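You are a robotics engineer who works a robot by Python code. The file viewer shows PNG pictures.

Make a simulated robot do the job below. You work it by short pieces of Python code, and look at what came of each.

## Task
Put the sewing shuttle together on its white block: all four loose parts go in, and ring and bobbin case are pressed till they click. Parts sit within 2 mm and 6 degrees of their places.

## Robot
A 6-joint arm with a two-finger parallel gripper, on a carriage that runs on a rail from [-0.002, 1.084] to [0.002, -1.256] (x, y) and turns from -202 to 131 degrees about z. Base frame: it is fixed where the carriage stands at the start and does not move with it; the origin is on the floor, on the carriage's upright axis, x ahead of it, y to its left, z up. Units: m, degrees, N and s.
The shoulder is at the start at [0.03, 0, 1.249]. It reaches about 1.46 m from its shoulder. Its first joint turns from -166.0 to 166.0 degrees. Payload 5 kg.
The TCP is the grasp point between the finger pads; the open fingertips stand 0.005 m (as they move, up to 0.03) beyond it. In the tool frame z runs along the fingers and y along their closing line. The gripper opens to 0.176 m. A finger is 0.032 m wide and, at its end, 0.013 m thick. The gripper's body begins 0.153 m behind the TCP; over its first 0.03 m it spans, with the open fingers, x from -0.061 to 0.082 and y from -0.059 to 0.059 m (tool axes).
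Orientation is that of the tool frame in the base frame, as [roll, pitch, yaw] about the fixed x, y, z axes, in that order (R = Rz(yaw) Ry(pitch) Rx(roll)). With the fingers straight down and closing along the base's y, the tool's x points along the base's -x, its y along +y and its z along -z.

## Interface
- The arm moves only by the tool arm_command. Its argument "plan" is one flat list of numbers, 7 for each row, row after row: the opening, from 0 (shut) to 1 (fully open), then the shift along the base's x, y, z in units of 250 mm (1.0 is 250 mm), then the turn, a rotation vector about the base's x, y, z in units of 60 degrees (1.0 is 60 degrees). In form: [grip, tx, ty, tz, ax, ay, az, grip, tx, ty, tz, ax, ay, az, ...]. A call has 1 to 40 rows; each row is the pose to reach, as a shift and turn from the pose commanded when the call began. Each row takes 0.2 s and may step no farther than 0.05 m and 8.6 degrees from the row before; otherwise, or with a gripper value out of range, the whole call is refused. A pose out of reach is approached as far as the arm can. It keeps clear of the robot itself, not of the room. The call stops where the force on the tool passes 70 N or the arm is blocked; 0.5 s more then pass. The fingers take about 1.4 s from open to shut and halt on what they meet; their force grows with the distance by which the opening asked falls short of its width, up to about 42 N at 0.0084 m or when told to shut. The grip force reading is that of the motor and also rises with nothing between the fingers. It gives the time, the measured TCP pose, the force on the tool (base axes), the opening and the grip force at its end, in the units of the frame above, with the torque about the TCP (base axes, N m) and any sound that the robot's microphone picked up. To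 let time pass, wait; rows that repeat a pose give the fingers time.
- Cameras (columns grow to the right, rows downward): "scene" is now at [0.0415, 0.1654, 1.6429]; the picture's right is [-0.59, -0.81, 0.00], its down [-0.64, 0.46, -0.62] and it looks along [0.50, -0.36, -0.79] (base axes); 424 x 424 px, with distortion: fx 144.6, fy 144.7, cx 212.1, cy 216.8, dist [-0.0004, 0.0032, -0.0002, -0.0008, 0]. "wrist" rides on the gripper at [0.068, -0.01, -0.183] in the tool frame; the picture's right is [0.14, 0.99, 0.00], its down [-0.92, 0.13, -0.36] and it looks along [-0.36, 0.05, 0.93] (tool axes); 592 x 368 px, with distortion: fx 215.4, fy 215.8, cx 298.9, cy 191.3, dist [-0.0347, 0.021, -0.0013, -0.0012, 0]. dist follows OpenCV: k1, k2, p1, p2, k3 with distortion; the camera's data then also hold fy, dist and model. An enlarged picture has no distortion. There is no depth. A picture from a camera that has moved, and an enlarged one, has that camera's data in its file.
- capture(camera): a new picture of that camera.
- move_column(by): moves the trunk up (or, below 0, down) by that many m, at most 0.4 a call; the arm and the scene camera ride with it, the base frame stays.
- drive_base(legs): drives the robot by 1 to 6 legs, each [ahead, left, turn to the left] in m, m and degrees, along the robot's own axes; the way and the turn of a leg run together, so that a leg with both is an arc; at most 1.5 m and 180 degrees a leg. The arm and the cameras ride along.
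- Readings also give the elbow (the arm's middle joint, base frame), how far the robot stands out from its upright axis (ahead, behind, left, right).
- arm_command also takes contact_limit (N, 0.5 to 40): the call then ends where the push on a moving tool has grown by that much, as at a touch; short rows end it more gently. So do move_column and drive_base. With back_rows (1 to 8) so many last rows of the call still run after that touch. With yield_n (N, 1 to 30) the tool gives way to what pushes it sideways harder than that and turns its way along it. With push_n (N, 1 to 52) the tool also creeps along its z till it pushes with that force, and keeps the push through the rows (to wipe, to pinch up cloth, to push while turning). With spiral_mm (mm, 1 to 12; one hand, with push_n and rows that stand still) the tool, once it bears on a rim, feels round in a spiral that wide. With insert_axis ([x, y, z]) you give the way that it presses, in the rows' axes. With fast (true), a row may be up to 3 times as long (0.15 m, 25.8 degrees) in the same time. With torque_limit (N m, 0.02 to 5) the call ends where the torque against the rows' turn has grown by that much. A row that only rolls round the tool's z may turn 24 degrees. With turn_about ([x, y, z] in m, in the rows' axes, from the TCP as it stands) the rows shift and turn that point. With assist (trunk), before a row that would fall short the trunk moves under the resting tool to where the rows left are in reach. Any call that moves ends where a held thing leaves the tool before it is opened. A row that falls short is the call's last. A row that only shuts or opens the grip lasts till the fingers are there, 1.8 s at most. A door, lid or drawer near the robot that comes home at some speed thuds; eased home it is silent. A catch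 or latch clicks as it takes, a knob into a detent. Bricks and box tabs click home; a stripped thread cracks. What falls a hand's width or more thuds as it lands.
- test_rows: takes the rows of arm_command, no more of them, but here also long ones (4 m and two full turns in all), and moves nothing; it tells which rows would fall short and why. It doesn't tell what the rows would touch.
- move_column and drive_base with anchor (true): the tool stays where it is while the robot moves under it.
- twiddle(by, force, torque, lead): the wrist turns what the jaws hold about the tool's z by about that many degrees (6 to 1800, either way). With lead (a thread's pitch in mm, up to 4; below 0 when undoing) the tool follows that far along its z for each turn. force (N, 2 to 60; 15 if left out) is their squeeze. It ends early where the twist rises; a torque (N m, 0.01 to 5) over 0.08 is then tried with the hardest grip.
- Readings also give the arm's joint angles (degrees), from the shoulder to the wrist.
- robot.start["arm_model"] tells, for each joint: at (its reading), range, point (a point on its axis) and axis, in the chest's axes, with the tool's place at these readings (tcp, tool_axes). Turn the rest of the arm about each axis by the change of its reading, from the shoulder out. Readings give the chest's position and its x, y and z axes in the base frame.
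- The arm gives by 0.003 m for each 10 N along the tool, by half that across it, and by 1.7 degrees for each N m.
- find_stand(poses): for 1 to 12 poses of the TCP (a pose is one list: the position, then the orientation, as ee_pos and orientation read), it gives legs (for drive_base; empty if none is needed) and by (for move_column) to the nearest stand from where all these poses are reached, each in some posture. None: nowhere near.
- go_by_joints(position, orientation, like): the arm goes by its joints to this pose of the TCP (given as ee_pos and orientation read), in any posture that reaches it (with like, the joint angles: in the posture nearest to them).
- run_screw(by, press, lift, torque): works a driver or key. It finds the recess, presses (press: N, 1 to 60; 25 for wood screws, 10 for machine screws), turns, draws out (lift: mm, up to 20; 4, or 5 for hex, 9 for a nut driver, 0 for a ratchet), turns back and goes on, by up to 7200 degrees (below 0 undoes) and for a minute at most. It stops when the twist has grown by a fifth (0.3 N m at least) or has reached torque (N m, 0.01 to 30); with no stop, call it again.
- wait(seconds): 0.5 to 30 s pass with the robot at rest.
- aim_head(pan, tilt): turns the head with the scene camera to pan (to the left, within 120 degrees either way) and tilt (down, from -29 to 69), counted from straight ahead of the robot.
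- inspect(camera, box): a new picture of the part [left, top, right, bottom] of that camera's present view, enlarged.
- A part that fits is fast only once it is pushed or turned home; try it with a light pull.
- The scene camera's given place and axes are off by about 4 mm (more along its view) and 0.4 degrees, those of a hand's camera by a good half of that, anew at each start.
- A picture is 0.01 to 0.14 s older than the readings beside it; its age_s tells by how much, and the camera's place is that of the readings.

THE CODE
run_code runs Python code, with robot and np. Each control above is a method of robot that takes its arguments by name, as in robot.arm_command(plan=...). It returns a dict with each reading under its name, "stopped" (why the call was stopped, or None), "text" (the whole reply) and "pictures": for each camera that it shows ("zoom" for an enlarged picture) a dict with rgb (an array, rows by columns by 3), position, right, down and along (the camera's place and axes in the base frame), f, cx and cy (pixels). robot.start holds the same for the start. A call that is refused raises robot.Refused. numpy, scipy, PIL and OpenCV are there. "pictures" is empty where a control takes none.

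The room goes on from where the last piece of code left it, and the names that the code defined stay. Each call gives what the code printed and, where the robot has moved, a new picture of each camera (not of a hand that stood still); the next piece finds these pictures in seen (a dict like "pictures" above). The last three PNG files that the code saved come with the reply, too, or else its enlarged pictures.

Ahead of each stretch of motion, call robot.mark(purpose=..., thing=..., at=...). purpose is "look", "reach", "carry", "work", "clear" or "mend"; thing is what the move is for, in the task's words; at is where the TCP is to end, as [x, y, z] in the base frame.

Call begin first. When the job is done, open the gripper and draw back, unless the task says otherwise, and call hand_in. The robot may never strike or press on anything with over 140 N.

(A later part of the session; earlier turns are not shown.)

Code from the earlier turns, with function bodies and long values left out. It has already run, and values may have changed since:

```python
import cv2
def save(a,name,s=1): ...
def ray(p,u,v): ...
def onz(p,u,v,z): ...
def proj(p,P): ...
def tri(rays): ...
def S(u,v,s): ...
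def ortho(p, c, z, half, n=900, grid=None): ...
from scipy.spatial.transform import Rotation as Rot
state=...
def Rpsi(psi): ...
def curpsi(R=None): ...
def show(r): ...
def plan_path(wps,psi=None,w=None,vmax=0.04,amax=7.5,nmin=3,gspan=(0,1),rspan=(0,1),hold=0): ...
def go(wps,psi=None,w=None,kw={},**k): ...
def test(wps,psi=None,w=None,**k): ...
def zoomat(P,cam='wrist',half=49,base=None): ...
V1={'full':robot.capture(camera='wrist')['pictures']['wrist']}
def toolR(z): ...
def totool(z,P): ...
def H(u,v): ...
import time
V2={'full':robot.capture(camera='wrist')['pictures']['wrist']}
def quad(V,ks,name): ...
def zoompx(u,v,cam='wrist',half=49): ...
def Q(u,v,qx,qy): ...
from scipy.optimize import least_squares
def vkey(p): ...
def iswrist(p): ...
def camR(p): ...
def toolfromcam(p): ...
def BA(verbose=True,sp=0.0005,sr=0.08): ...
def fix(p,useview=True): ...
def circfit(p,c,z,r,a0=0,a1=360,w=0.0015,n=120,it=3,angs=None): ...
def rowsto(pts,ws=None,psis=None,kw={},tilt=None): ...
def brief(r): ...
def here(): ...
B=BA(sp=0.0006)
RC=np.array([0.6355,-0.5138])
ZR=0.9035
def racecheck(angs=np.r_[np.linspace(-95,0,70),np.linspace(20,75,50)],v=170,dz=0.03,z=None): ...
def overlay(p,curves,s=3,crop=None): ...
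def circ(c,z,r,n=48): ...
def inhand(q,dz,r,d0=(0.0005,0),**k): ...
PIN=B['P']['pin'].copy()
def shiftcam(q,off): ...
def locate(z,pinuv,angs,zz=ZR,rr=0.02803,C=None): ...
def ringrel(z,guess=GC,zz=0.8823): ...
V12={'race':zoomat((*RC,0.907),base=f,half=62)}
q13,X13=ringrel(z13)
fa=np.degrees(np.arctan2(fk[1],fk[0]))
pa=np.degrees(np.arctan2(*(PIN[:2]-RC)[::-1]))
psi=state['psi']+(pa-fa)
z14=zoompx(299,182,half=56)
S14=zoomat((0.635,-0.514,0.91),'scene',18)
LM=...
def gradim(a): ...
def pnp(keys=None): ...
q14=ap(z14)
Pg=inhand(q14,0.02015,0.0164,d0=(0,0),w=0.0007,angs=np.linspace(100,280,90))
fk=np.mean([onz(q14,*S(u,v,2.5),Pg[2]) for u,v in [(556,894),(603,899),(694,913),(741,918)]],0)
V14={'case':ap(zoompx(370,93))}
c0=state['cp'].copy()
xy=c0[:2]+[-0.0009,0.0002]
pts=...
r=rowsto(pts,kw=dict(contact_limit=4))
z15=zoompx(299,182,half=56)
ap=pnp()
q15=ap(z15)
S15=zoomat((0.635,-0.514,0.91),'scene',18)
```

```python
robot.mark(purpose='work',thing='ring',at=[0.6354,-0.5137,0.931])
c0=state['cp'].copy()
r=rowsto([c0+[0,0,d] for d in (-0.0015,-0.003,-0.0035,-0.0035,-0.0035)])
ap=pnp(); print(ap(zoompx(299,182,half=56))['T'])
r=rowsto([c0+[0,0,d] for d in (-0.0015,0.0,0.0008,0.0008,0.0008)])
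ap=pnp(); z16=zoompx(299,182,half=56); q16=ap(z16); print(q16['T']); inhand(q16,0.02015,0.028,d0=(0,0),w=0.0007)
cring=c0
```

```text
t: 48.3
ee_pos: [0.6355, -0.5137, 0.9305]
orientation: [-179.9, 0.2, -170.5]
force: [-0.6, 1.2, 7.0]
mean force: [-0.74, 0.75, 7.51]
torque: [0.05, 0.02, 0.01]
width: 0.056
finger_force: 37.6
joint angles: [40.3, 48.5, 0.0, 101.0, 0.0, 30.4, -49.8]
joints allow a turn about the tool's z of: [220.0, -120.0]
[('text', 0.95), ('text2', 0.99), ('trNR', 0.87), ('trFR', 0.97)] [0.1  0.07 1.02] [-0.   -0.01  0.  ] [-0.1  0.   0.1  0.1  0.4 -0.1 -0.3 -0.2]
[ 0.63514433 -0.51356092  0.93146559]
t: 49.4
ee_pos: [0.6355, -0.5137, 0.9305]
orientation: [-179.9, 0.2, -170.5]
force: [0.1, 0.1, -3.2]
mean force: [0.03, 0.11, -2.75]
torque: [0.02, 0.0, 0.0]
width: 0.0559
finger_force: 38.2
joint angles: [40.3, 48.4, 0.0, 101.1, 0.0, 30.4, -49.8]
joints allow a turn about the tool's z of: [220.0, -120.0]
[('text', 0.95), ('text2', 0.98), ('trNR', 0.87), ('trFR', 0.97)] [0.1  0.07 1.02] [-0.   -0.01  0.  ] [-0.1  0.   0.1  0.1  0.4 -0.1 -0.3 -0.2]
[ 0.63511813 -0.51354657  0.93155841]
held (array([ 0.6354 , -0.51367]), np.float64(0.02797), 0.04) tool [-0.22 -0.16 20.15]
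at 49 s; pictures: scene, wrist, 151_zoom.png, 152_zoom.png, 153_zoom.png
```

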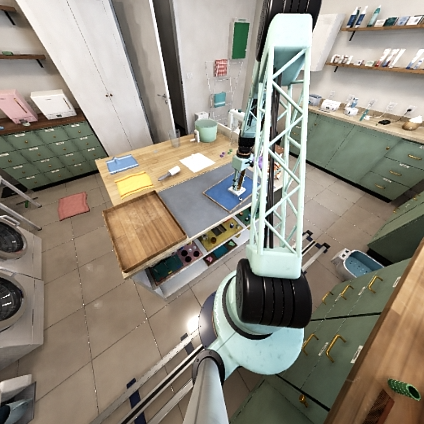

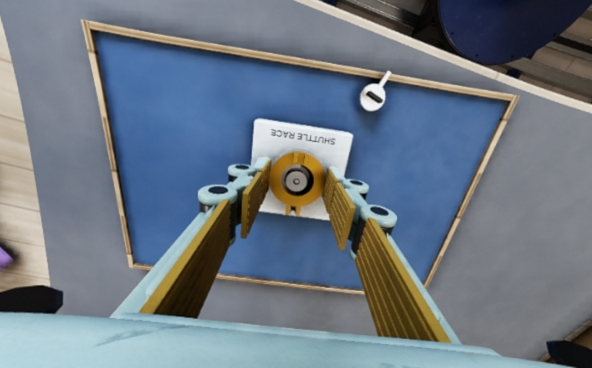

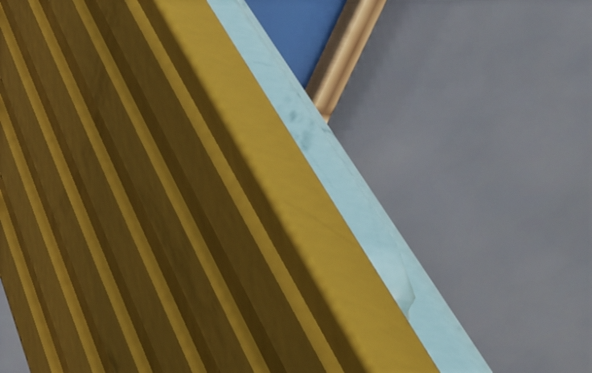

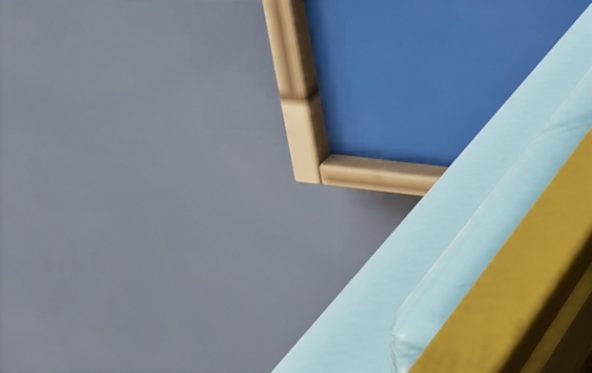

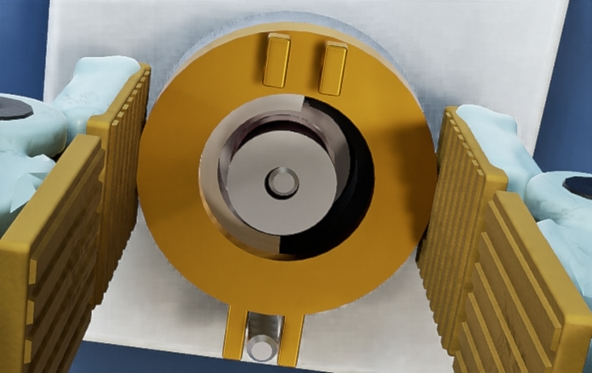

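```python
print('bobbin',circfit(q16,(0.6362,-0.5144),0.9116,0.0102,w=0.0007))
print('post',circfit(q16,(0.636,-0.5141),0.9118,0.002,w=0.0004,it=1),onz(q15,*S(707,456,2.5),0.9118))
q=locate(V12['race'],S(862,429,2),np.linspace(0,360,200))
print('post tri',tri([ray(q,*S(598,406,2)),ray(q15,*S(707,456,2.5))]))
V14['case2']=ap(zoompx(374,94))
pc=[fix(V1['case']),V14['case'],V14['case2'],fix(V2['case2'])]
for zz in (0.888,0.8885,0.889):
    print(zz,[circfit(p,(0.5408,-0.4678),zz,0.0116,w=0.0005,it=2,angs=np.r_[np.linspace(-170,60,100),np.linspace(110,150,20)]) for p in pc])
save(np.vstack([np.hstack([ortho(p,(0.535,-0.467),0.8885,0.022,550,0.005) for p in pc[1:]]),np.hstack([ortho(p,(0.535,-0.467),0.8965,0.022,550,0.005) for p in pc[1:]])]),'a.png')
save(ortho(q16,RC,0.907,0.03,1000,0.005),'b.png')
```

```text
bobbin (array([ 0.6363 , -0.51437]), np.float64(0.01028), 0.021)
post (array([ 0.63594, -0.51411]), np.float64(0.002), 0.031) [ 0.63598264 -0.51426306  0.9118    ]
T [ 0.6691 -0.3648  0.9233] [1.799e+02 2.000e-02 9.258e+01] fit (array([ 0.63549, -0.5138 ]), np.float64(0.02803), 0.041) pin resid [ 0.11 -0.12  0.  ]
post tri (array([ 0.63605102, -0.51433714,  0.91207728]), [np.float64(0.00016096569693864875), np.float64(0.00016096569693881935)])
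0.888 [(array([ 0.54081, -0.46736]), np.float64(0.01173), 0.032), (array([ 0.54083, -0.4673 ]), np.float64(0.0117), 0.023), (array([ 0.54072, -0.46715]), np.float64(0.01172), 0.022), (array([ 0.54081, -0.46719]), np.float64(0.01171), 0.02)]
0.8885 [(array([ 0.5408 , -0.46764]), np.float64(0.01171), 0.033), (array([ 0.54089, -0.46744]), np.float64(0.01168), 0.026), (array([ 0.54079, -0.46729]), np.float64(0.0117), 0.018), (array([ 0.541  , -0.46754]), np.float64(0.01168), 0.015)]
0.889 [(array([ 0.54079, -0.46793]), np.float64(0.01169), 0.036), (array([ 0.54095, -0.46758]), np.float64(0.01165), 0.028), (array([ 0.54085, -0.46744]), np.float64(0.01167), 0.018), (array([ 0.54119, -0.46789]), np.float64(0.01166), 0.015)]
at 49 s; pictures: a.png, b.png
```

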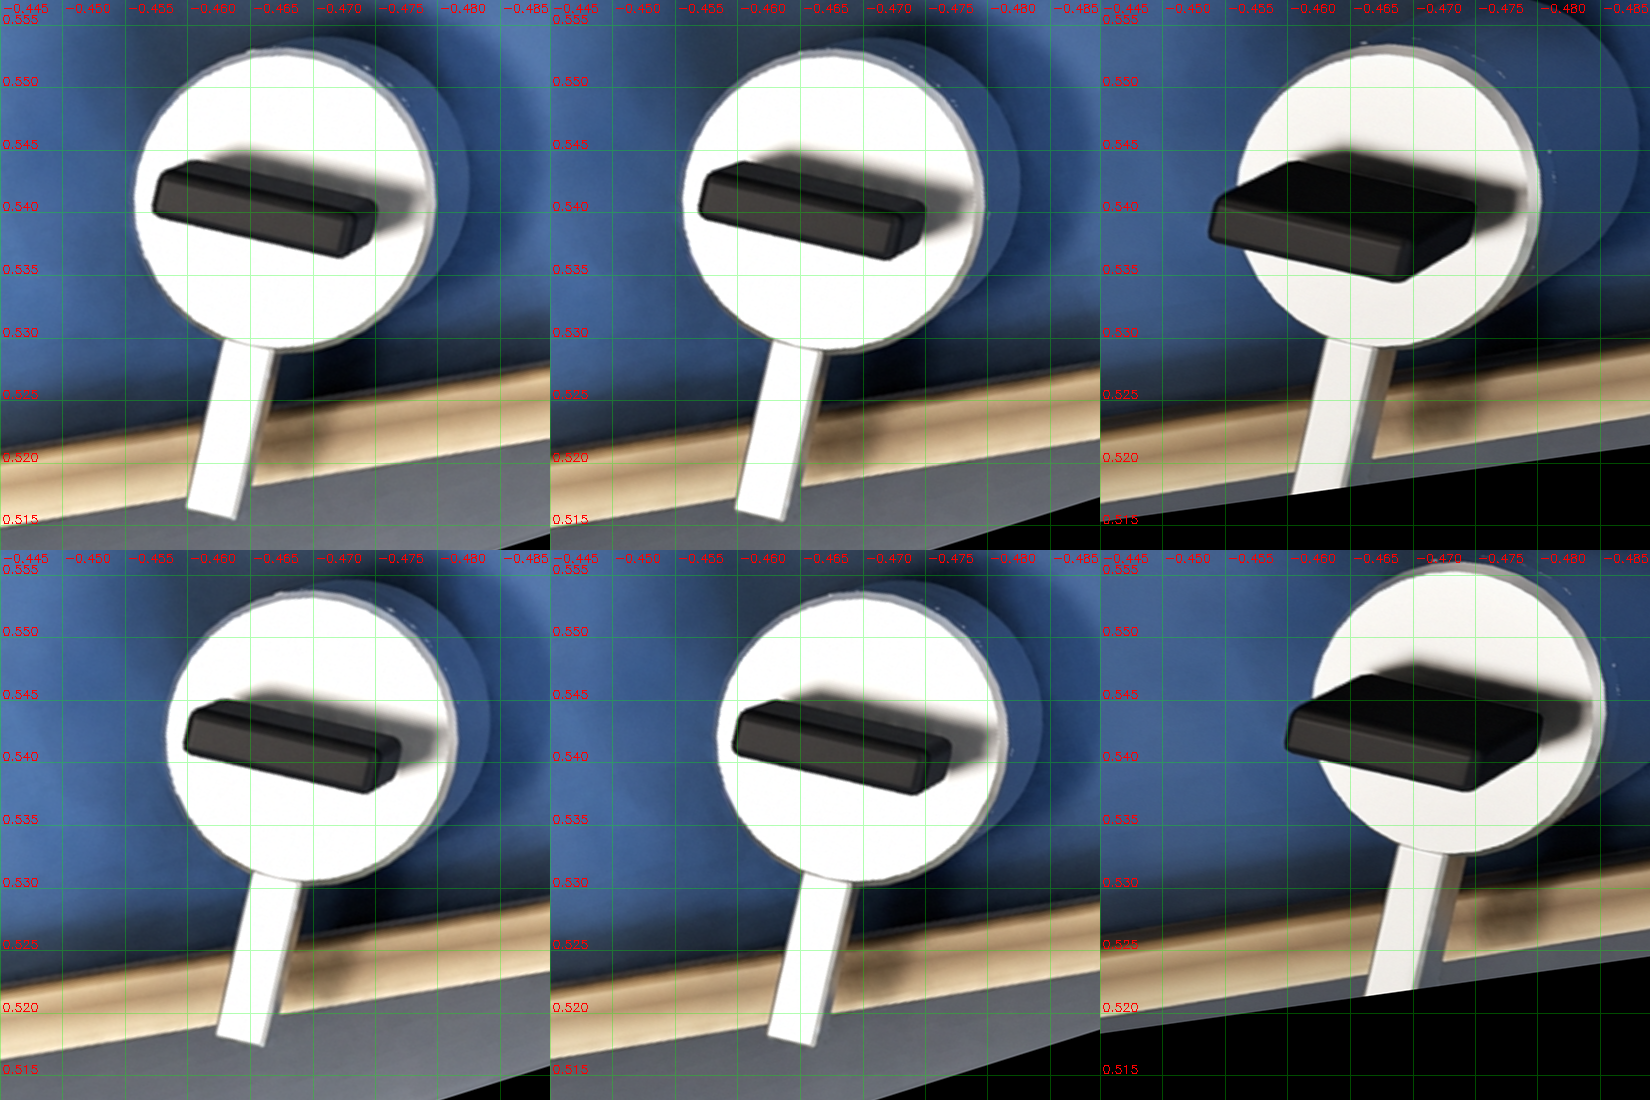

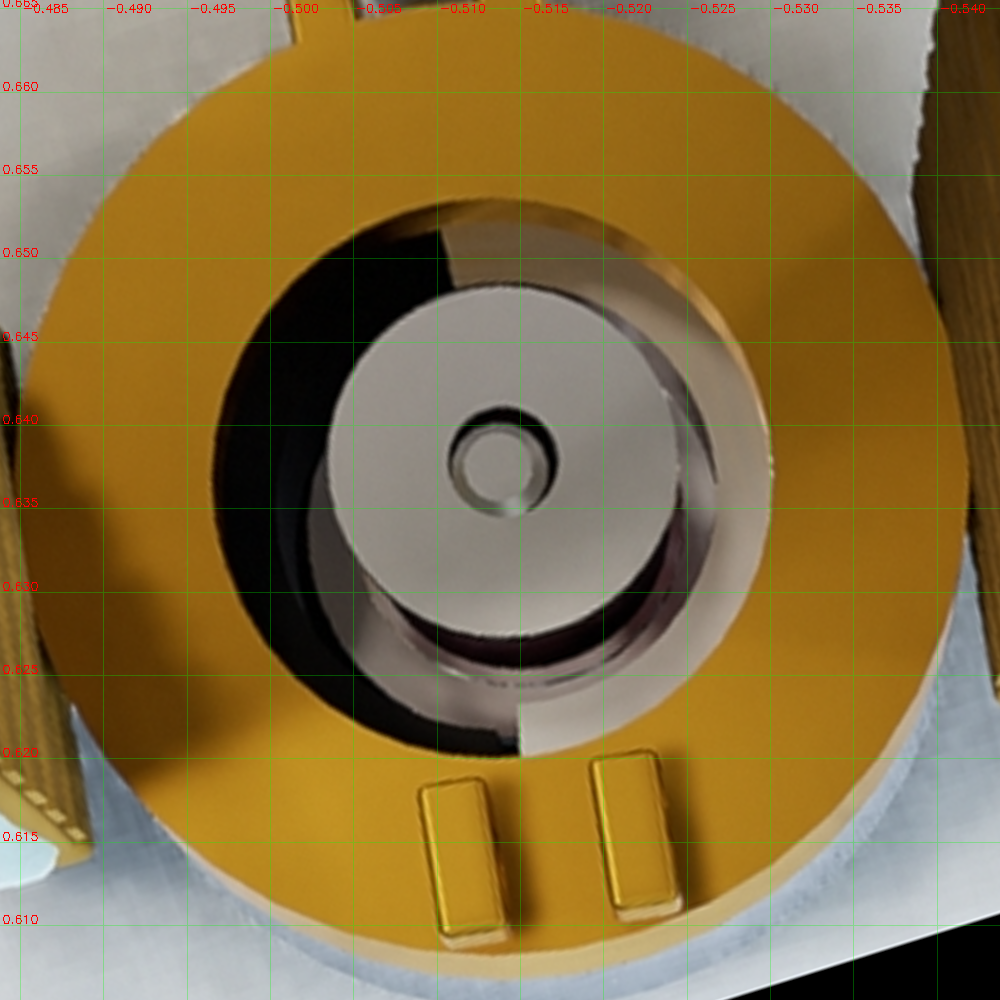

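```python
robot.mark(purpose='clear',thing='ring',at=[0.6354,-0.5137,0.95])
r=rowsto([cring+[0,0,-0.0001]],ws=[0.066])
assert r['width']>0.062
robot.mark(purpose='reach',thing='bobbin case',at=[0.5408,-0.4672,0.9145])
state['cp']=np.array([0.6351,-0.5136,0.9313]); c0=state['cp'].copy()
r=go([(c0[0],c0[1],0.99),(0.5408,-0.4672,0.975),(0.5408,-0.4672,0.929)],77.6,0.016,vmax=0.03,rspan=(0.2,0.95),gspan=(0.27,0.7),amax=8)
time.sleep(1)
CC=np.array([0.5408,-0.4672])
z17=zoompx(299,175); ap=pnp(); q17=ap(z17); print(q17['T'],Rot.from_matrix(q17['R']).as_euler('xyz',degrees=True))
print(circfit(q17,CC,0.888,0.0117,w=0.0005,it=2,angs=np.r_[np.linspace(50,105,50),np.linspace(225,290,60)]))
f=here(); V17={'race':ap(zoomat((*RC,0.907),base=f,half=62))}
save(z17['rgb'],'a.png',2);save(ortho(q17,CC,0.8955,0.022,900,0.005),'b.png');save(V17['race']['rgb'],'c.png',2)
```

```text
t: 50.0
ee_pos: [0.6356, -0.5138, 0.9306]
orientation: [-179.9, 0.2, -170.5]
force: [-0.4, 0.4, 0.7]
torque: [-0.01, -0.04, 0.04]
width: 0.0658
finger_force: 0.0
joint angles: [40.3, 48.4, 0.0, 101.1, 0.0, 30.4, -49.8]
joints allow a turn about the tool's z of: [220.0, -120.0]
14 rows
t: 53.1
ee_pos: [0.5417, -0.4673, 0.9294]
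orientation: [180.0, 0.0, -102.3]
force: [0.5, 0.8, 0.4]
torque: [0.03, -0.01, -0.01]
width: 0.0155
finger_force: 0.0
joint angles: [42.4, 43.9, 0.0, 115.1, -0.1, 21.0, -119.8]
elbow: [0.3874, -0.3234, 1.6862]
joints allow a turn about the tool's z of: [290.0, -50.0]
trunk travel left (down, up): [-0.216, 0.134]
robot x, y, heading: [-0.0021, -0.0024, 0.3]
stands out: [0.612, 0.247, 1.314, 1.486]
chest position: [-0.0001, -0.0, 1.2483]
chest axes: [[1.0, 0.0, 0.0002], [0.0, 1.0, -0.0001], [-0.0002, 0.0001, 1.0]]
head pan, tilt: [-36.0, 51.9]
[('text', 0.95), ('text2', 0.99)] [1.15 1.41 0.69] [ 0.01 -0.01  0.  ] [-0.1 -0.2  0.   0.2]
[ 0.54038346 -0.46716693  0.93106181] [-1.79930483e+02  7.38989506e-02 -1.02481743e+02]
(array([ 0.54063, -0.46698]), np.float64(0.01173), 0.03)
TCP by camera [ 0.5392 -0.4686  0.9304] [-1.7994e+02  6.0000e-02 -1.0248e+02]
at 53 s; pictures: scene, wrist, a.png, b.png, c.png
```

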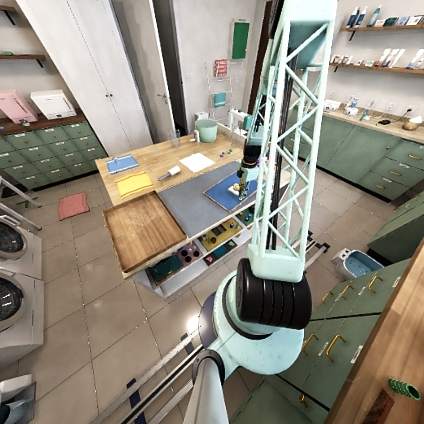

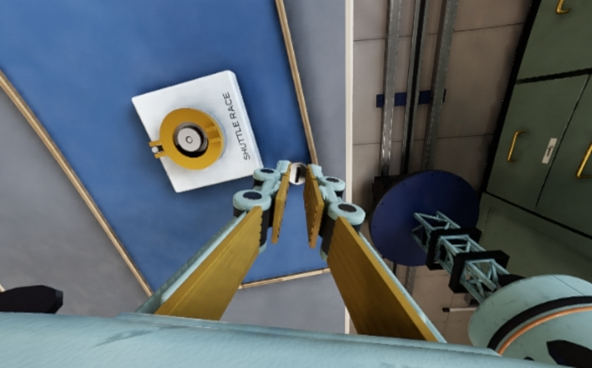

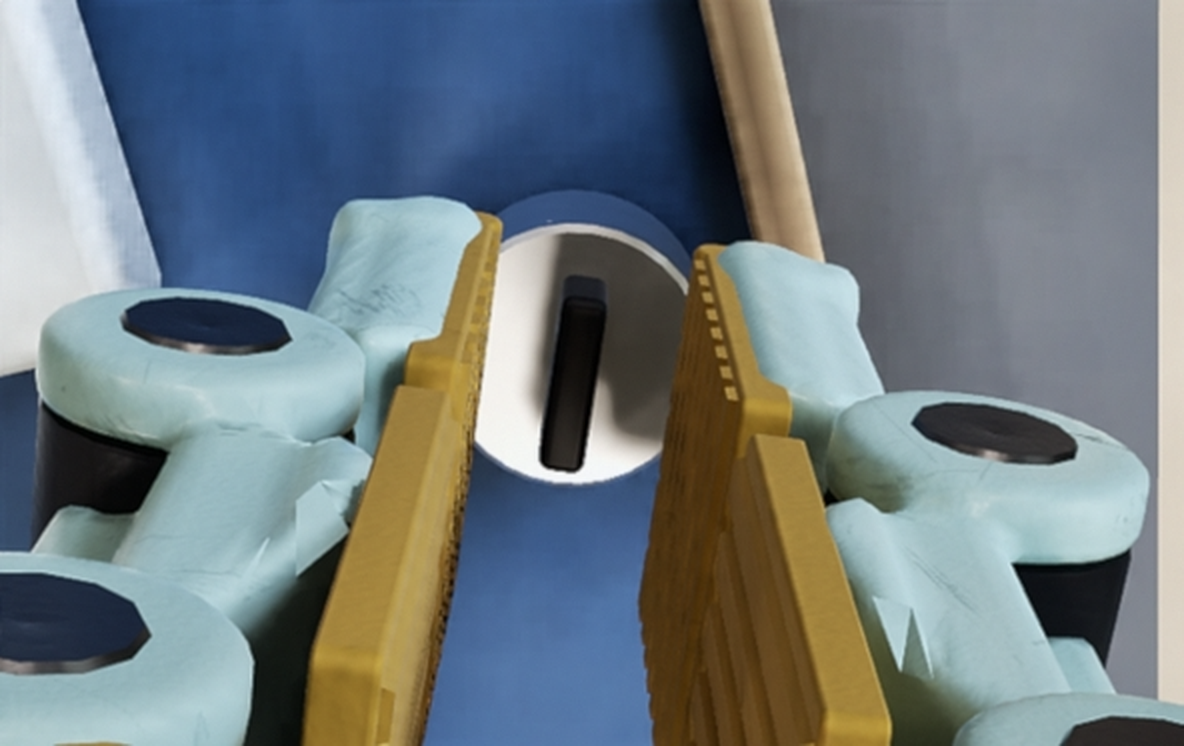

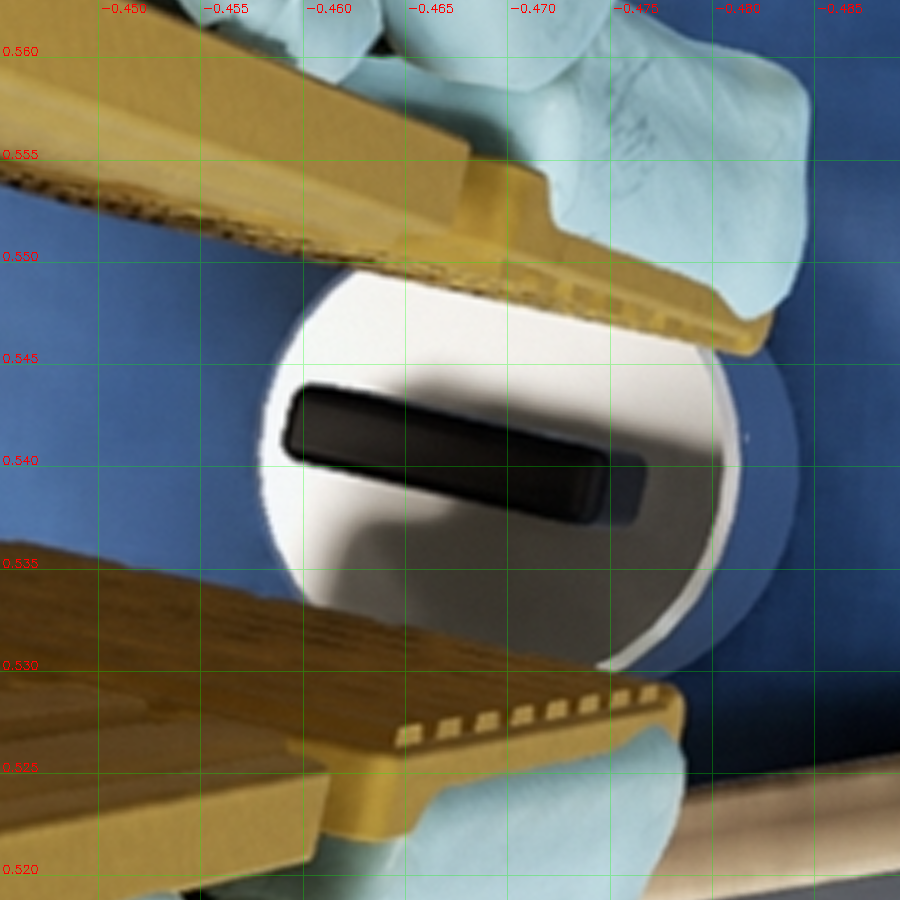

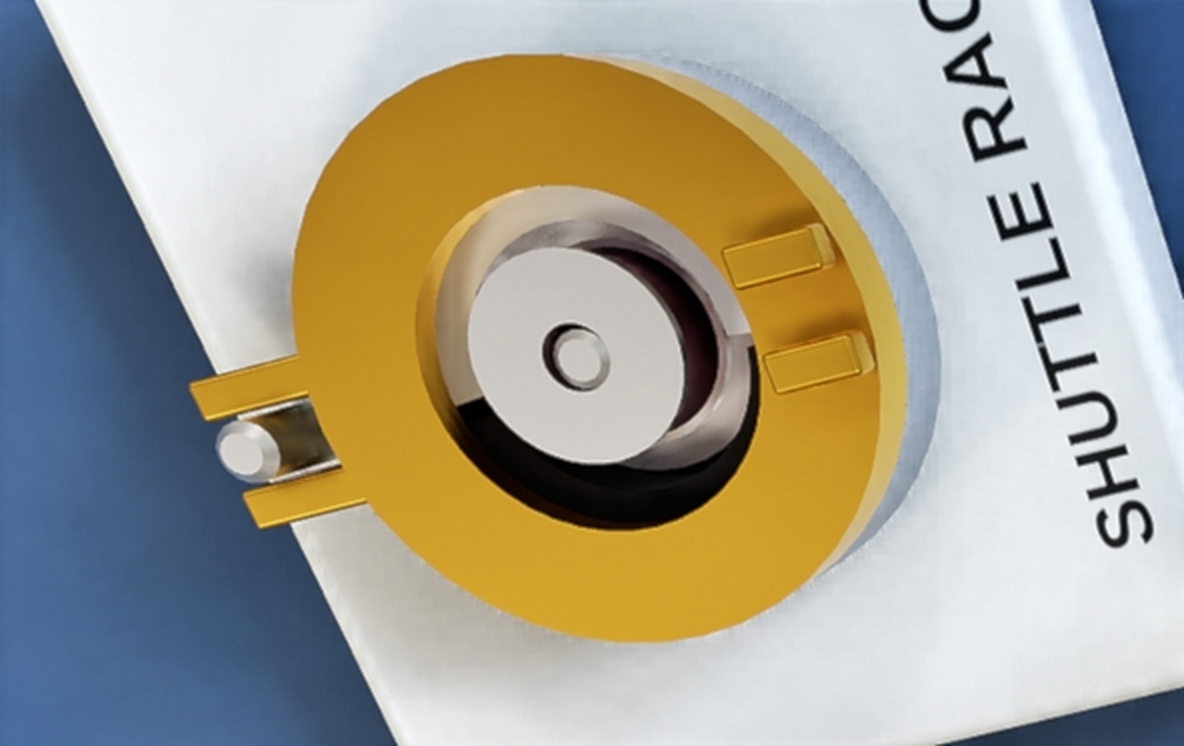

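```python
q=V17['race']
print('ring',circfit(q,RC,0.9114,0.028,w=0.001,angs=np.r_[np.linspace(30,160,60),np.linspace(220,350,60)]),circfit(q,RC,0.9114,0.0164,w=0.0007),'bob',circfit(q,(0.6362,-0.5144),0.9116,0.0102,w=0.0007),'post',onz(q,*S(577,360,2),0.912))
c0=state['cp'].copy(); e=c0+[0.0002,0.0001,-0.0152]
r=rowsto([c0+(e-c0)*np.array([min(1,2*s),min(1,2*s),s]) for s in (0.2,0.5,0.8,0.96,1.0,1.0,1.0)],ws=[0.016]*6+[0.0])
time.sleep(0.5)
z18=zoompx(299,175); ap=pnp(); q18=ap(z18); print(q18['T'],Rot.from_matrix(q18['R']).as_euler('xyz',degrees=True))
save(z18['rgb'],'a.png',2)
im=ortho(q18,CC,0.8955,0.022,900,0.005); save(255*(im/255.)**0.6,'b.png')
S18=zoomat((*CC,0.89),'scene',18);save(S18['rgb'],'c.png',2)
```

```text
ring (array([ 0.6356 , -0.51366]), np.float64(0.02806), 0.03) (array([ 0.63559, -0.5137 ]), np.float64(0.0165), 0.022) bob (array([ 0.63657, -0.51432]), np.float64(0.01031), 0.022) post [ 0.6363103 -0.5141084  0.912    ]
t: 55.0
ee_pos: [0.541, -0.4661, 0.9146]
orientation: [180.0, 0.0, -102.4]
force: [0.2, -0.8, 0.8]
mean force: [-0.05, 0.16, -0.23]
torque: [-0.02, 0.02, -0.01]
width: 0.004
finger_force: 37.1
joint angles: [42.4, 45.2, 0.0, 115.2, -0.2, 19.6, -119.8]
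joints allow a turn about the tool's z of: [290.0, -50.0]
[('text', 0.94), ('text2', 0.99)] [1.49 0.78 0.07] [ 0.01 -0.01 -0.01] [-0.5  0.   0.5 -0.1]
[ 0.5405339  -0.46695313  0.91474356] [ 1.79971390e+02 -2.96094429e-02 -1.02386953e+02]
at 55 s; pictures: scene, wrist, a.png, b.png, c.png
```

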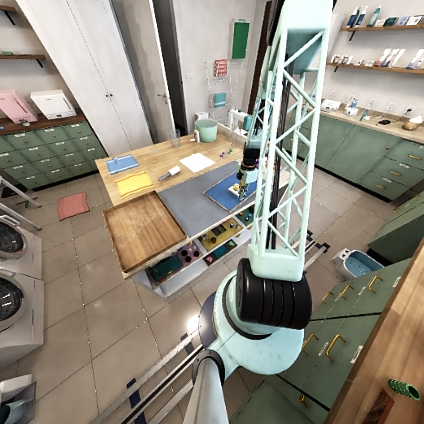

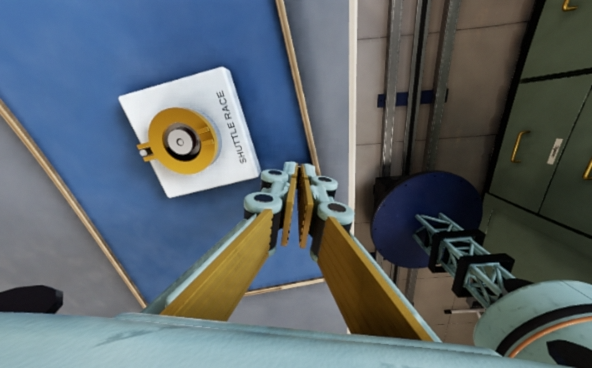

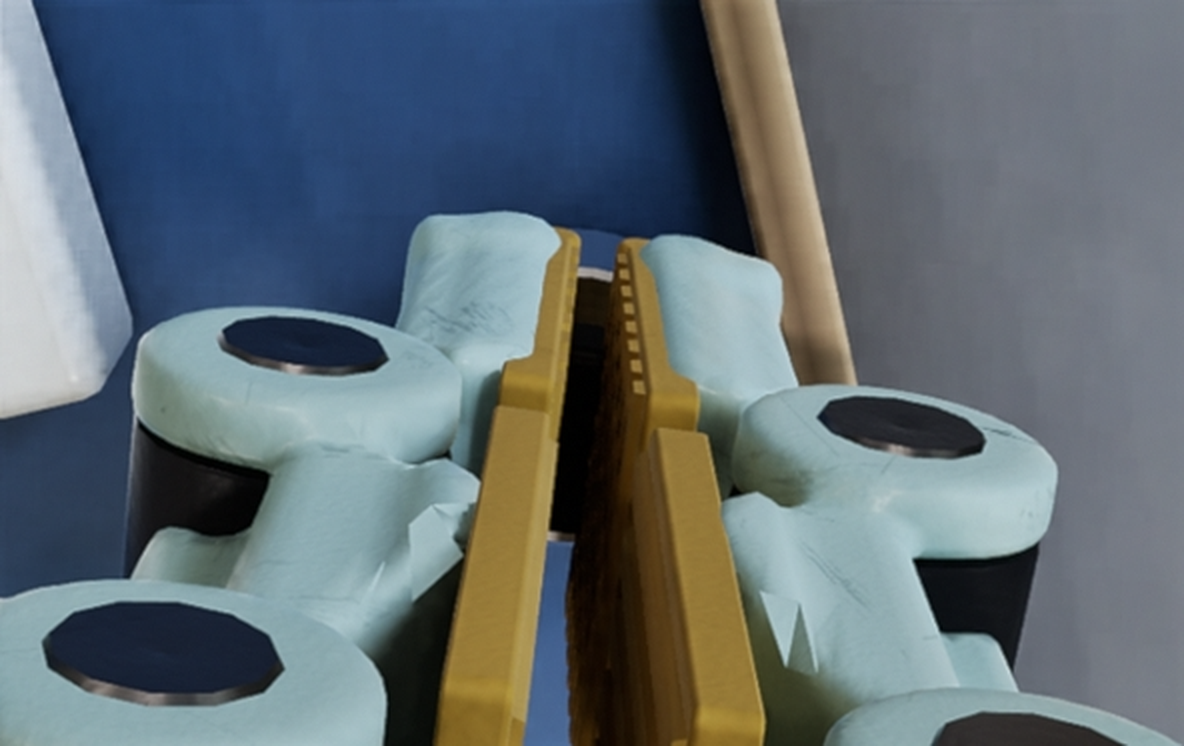

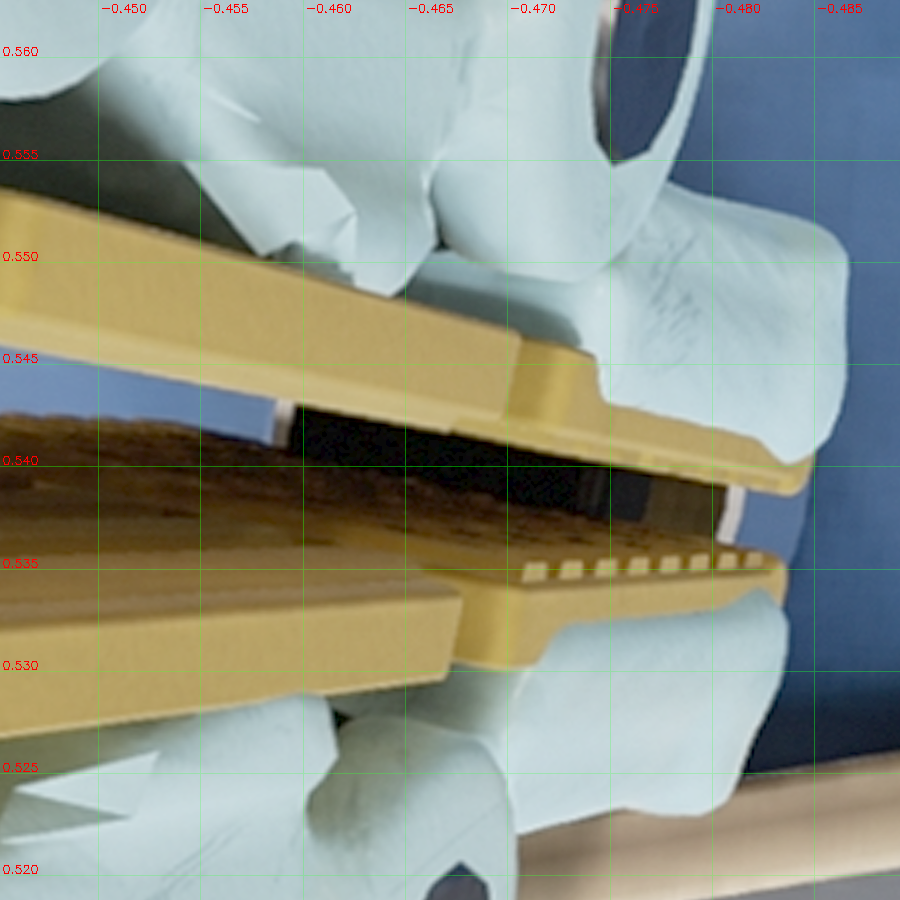

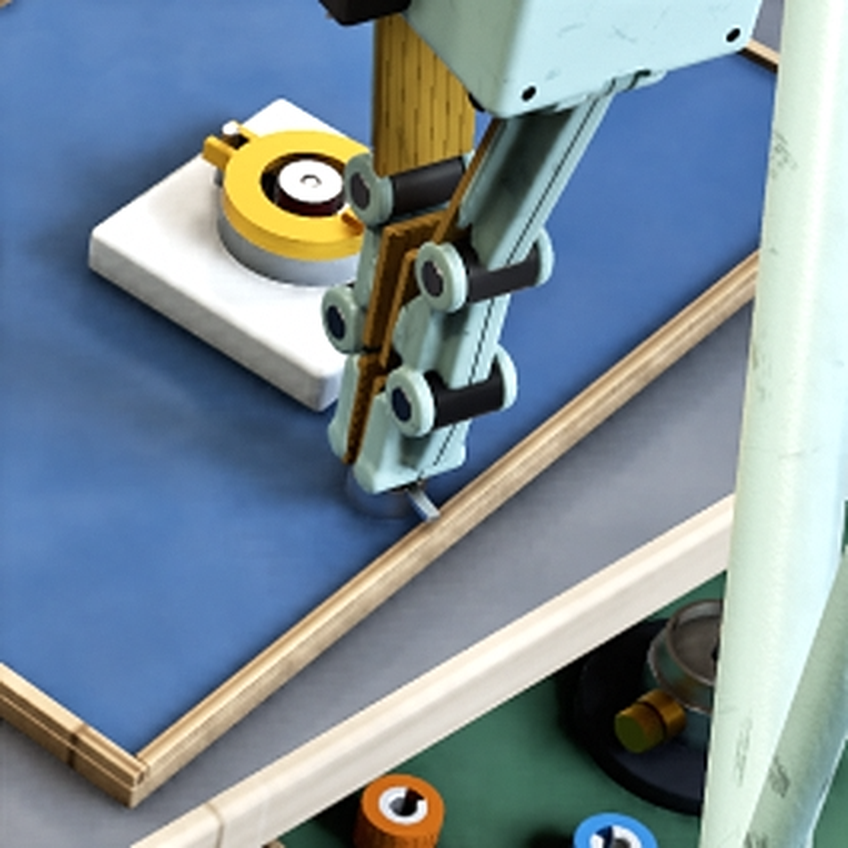

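```python
robot.mark(purpose='carry',thing='bobbin case',at=[0.6359,-0.5141,0.941])
state['cp']=np.array([0.5406,-0.4670,0.9147]); c0=state['cp'].copy()
wps=[(c0[0],c0[1],0.975),(0.6359,-0.5141,0.99),(0.6359,-0.5141,0.9565)]
rows,*_=plan_path(wps,99.3,vmax=0.025,rspan=(0.15,0.85)); Pth=c0+rows[:,1:4]*0.25
d=np.linalg.norm(Pth[:,:2]-RC,axis=1); print(np.c_[d,Pth[:,2]-0.0407].round(4).tolist())
assert all((Pth[:,2]-0.0407>0.922)[(d<0.05)&(d>0.004)])
r=go(wps,99.3,vmax=0.025,rspan=(0.15,0.85))
time.sleep(1)
z19=zoompx(299,165); ap=pnp(); q19=ap(z19); print(q19['T'],Rot.from_matrix(q19['R']).as_euler('xyz',degrees=True))
save(z19['rgb'],'a.png',2)
save(ortho(q19,RC,0.9114,0.04,1000,0.005),'b.png')
S19=zoomat((*RC,0.915),'scene',18);save(S19['rgb'],'c.png',2)
```

```text
[[0.1058, 0.8787], [0.1058, 0.8929], [0.1038, 0.9151], [0.0877, 0.9317], [0.0655, 0.9395], [0.0422, 0.9431], [0.0186, 0.9439], [0.0003, 0.9347], [0.0005, 0.9205], [0.0005, 0.9158]]
10 rows
t: 57.3
ee_pos: [0.6364, -0.5132, 0.9551]
orientation: [-180.0, 0.0, -80.9]
force: [-1.0, 0.1, -0.4]
torque: [-0.02, 0.0, 0.01]
width: 0.004
finger_force: 37.3
joint angles: [40.3, 46.8, 0.0, 100.8, 0.1, 32.4, -139.5]
elbow: [0.4159, -0.3252, 1.6619]
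joints allow a turn about the tool's z of: [310.0, -30.0]
trunk travel left (down, up): [-0.216, 0.134]
robot x, y, heading: [-0.0021, -0.0024, 0.3]
stands out: [0.708, 0.247, 1.314, 1.486]
chest position: [0.0002, -0.0001, 1.2483]
chest axes: [[1.0, 0.0, -0.0001], [0.0, 1.0, 0.0001], [0.0001, -0.0001, 1.0]]
head pan, tilt: [-36.0, 51.9]
[('text', 0.87), ('text2', 0.98), ('trFL', 0.76)] [0.55 2.07 1.14] [ 0.03 -0.01  0.01] [ 0.4  0.5 -0.4 -0.5 -0.1 -0.1]
[ 0.63540292 -0.51364536  0.95598861] [-1.79991963e+02  4.49073763e-02 -8.09066821e+01]
at 57 s; pictures: scene, wrist, a.png, b.png, c.png
```

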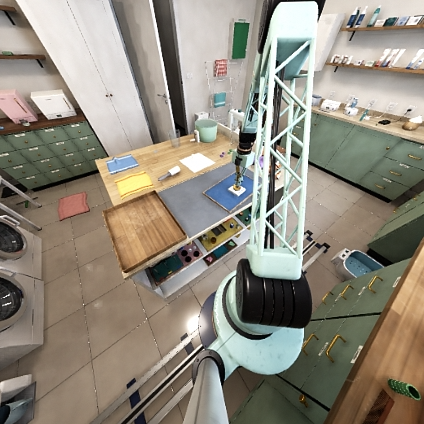

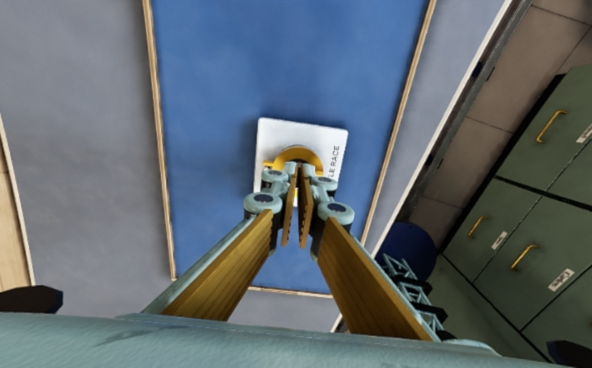

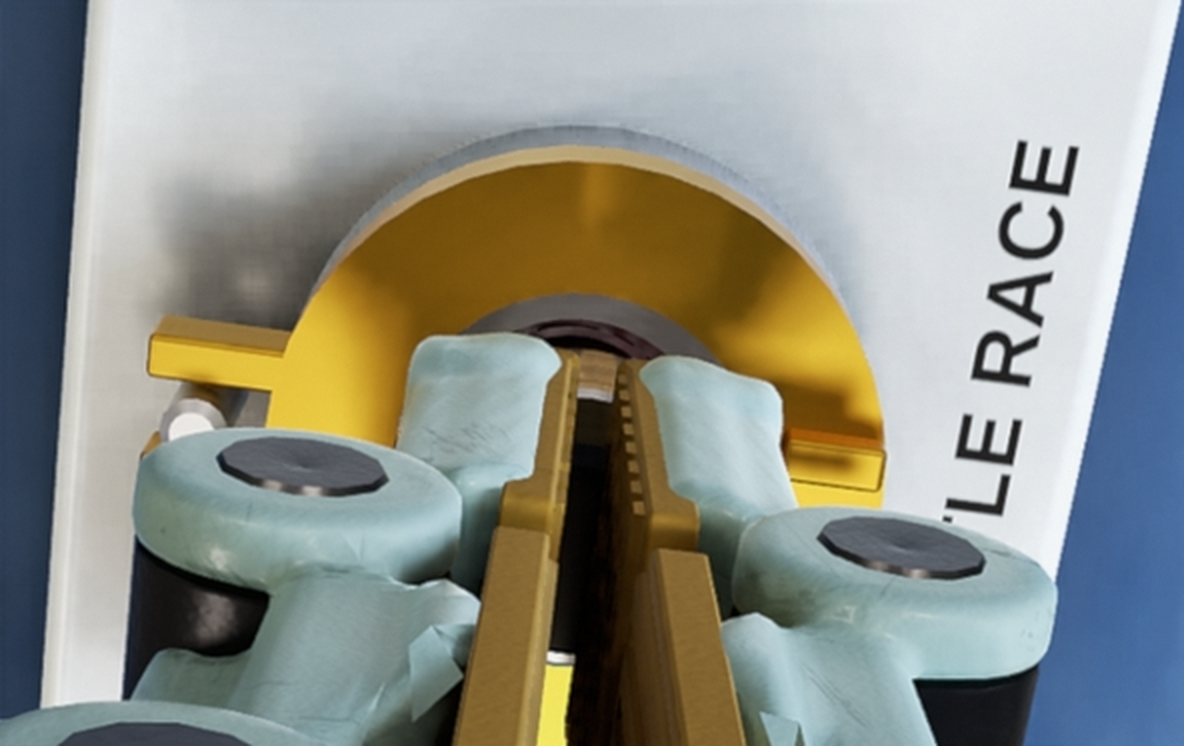

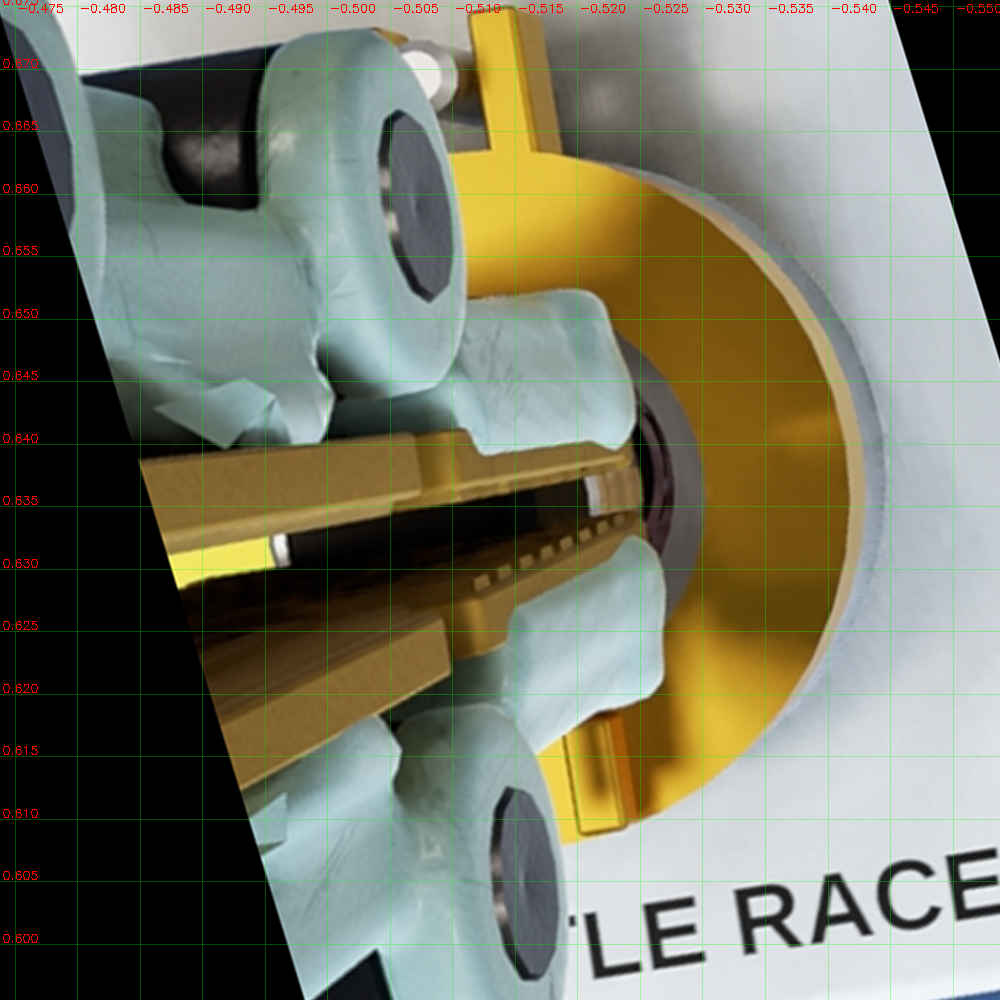

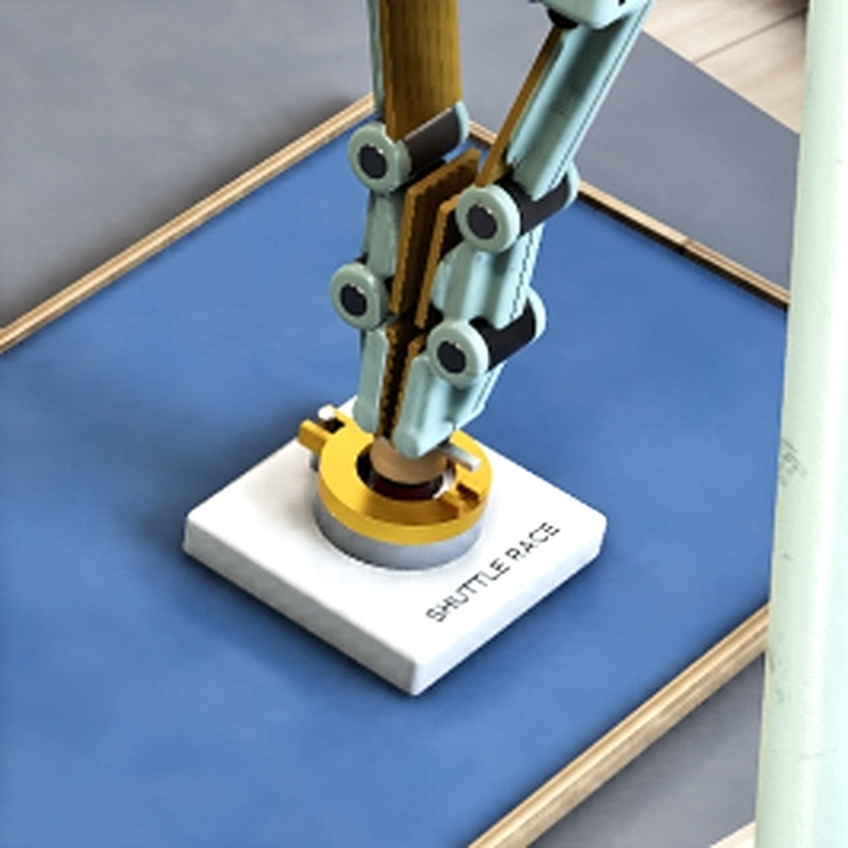

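```python
print('ring',circfit(q19,RC,0.9114,0.028,w=0.0006,angs=np.r_[np.linspace(212,355,100),np.linspace(3,7,6),np.linspace(191,195,6)]),circfit(q19,RC,0.9114,0.0164,w=0.0005,angs=np.linspace(232,318,70)))
print('pin',onz(q19,*S(191,430,2),PIN[2]),PIN)
# case in the tool
dz=0.0267
for q,uvs in ((q18,[(596,281),(560,541)]),(q19,[(596,401),(560,662)])):
    a,b=[q['R'].T@(onz(q,*S(*uv,2),q['T'][2]-dz)-q['T']) for uv in uvs]; print((a*1e3).round(2),(b*1e3).round(2))
print('case by pre-grip', q18['R'].T@(np.array([0.54063,-0.46698,0.888])-q18['T']))
print('bottom centre',q19['T']+q19['R']@[0.0,-0.00015,0.0407])
```

```text
ring (array([ 0.63548, -0.51367]), np.float64(0.02803), 0.022) (array([ 0.63545, -0.51378]), np.float64(0.01642), 0.022)
pin [ 0.6692233  -0.50866128  0.91541732] [ 0.66903437 -0.50833263  0.91541732]
[11.69  0.26 26.71] [-11.38   0.43  26.69]
[11.77  0.25 26.69] [-11.4    0.43  26.71]
case by pre-grip [-8.18811080e-06 -1.12983636e-04  2.67435077e-02]
bottom centre [ 0.63555163 -0.51358926  0.91528865]
at 57 s; pictures: none, as the robot has not moved
```

```python
c0=state['cp'].copy(); xy=c0[:2]+[0.00045,-0.0004]
pts=[(*xy,z) for z in [0.9557,0.9548,0.9538,0.9528,0.9518,0.9508,0.9498,0.9488,0.9478,0.9468,0.9458,0.9448,0.944,0.9432,0.9424,0.9416,0.9408,0.940,0.9392,0.9384,0.9376]]
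r=rowsto(pts,kw=dict(contact_limit=4))
if r['stopped']: state['cp'][:2]=xy
time.sleep(1)
z20=zoompx(299,165); ap=pnp(['text','text2','trFL']); q20=ap(z20); print(q20['T'],Rot.from_matrix(q20['R']).as_euler('xyz',degrees=True))
print('ring',circfit(q20,RC,0.9114,0.028,w=0.0006,angs=np.linspace(212,355,100)))
print('bottom centre',q20['T']+q20['R']@[0.0001,-0.00015,0.0407])
save(z20['rgb'],'a.png',2)
S20=zoomat((*RC,0.915),'scene',18);save(S20['rgb'],'c.png',2)
```

```text
t: 60.2
ee_pos: [0.6372, -0.5162, 0.9469]
orientation: [-180.0, 0.1, -80.9]
force: [-0.9, 0.4, 0.9]
torque: [0.02, 0.01, -0.02]
width: 0.004
finger_force: 36.9
joint angles: [40.3, 47.5, 0.0, 100.6, 0.1, 32.0, -139.5]
joints allow a turn about the tool's z of: [310.0, -30.0]
stopped in row 12: the force on the tool changed by as much as was asked; the commanded pose now lies on the row's line, as far along as the tool got
[('text', 0.81), ('text2', 0.99)] [1.26 1.97 0.61] [ 0.01 -0.01  0.  ] [ 0.4 -0.3 -0.5  0.2]
[ 0.63643973 -0.51442321  0.94785598] [ 1.79935634e+02  2.49510349e-02 -8.09431652e+01]
ring (array([ 0.63549, -0.51361]), np.float64(0.02806), 0.024)
bottom centre [ 0.63655566 -0.51448804  0.9071558 ]
at 60 s; pictures: scene, wrist, a.png, c.png
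```

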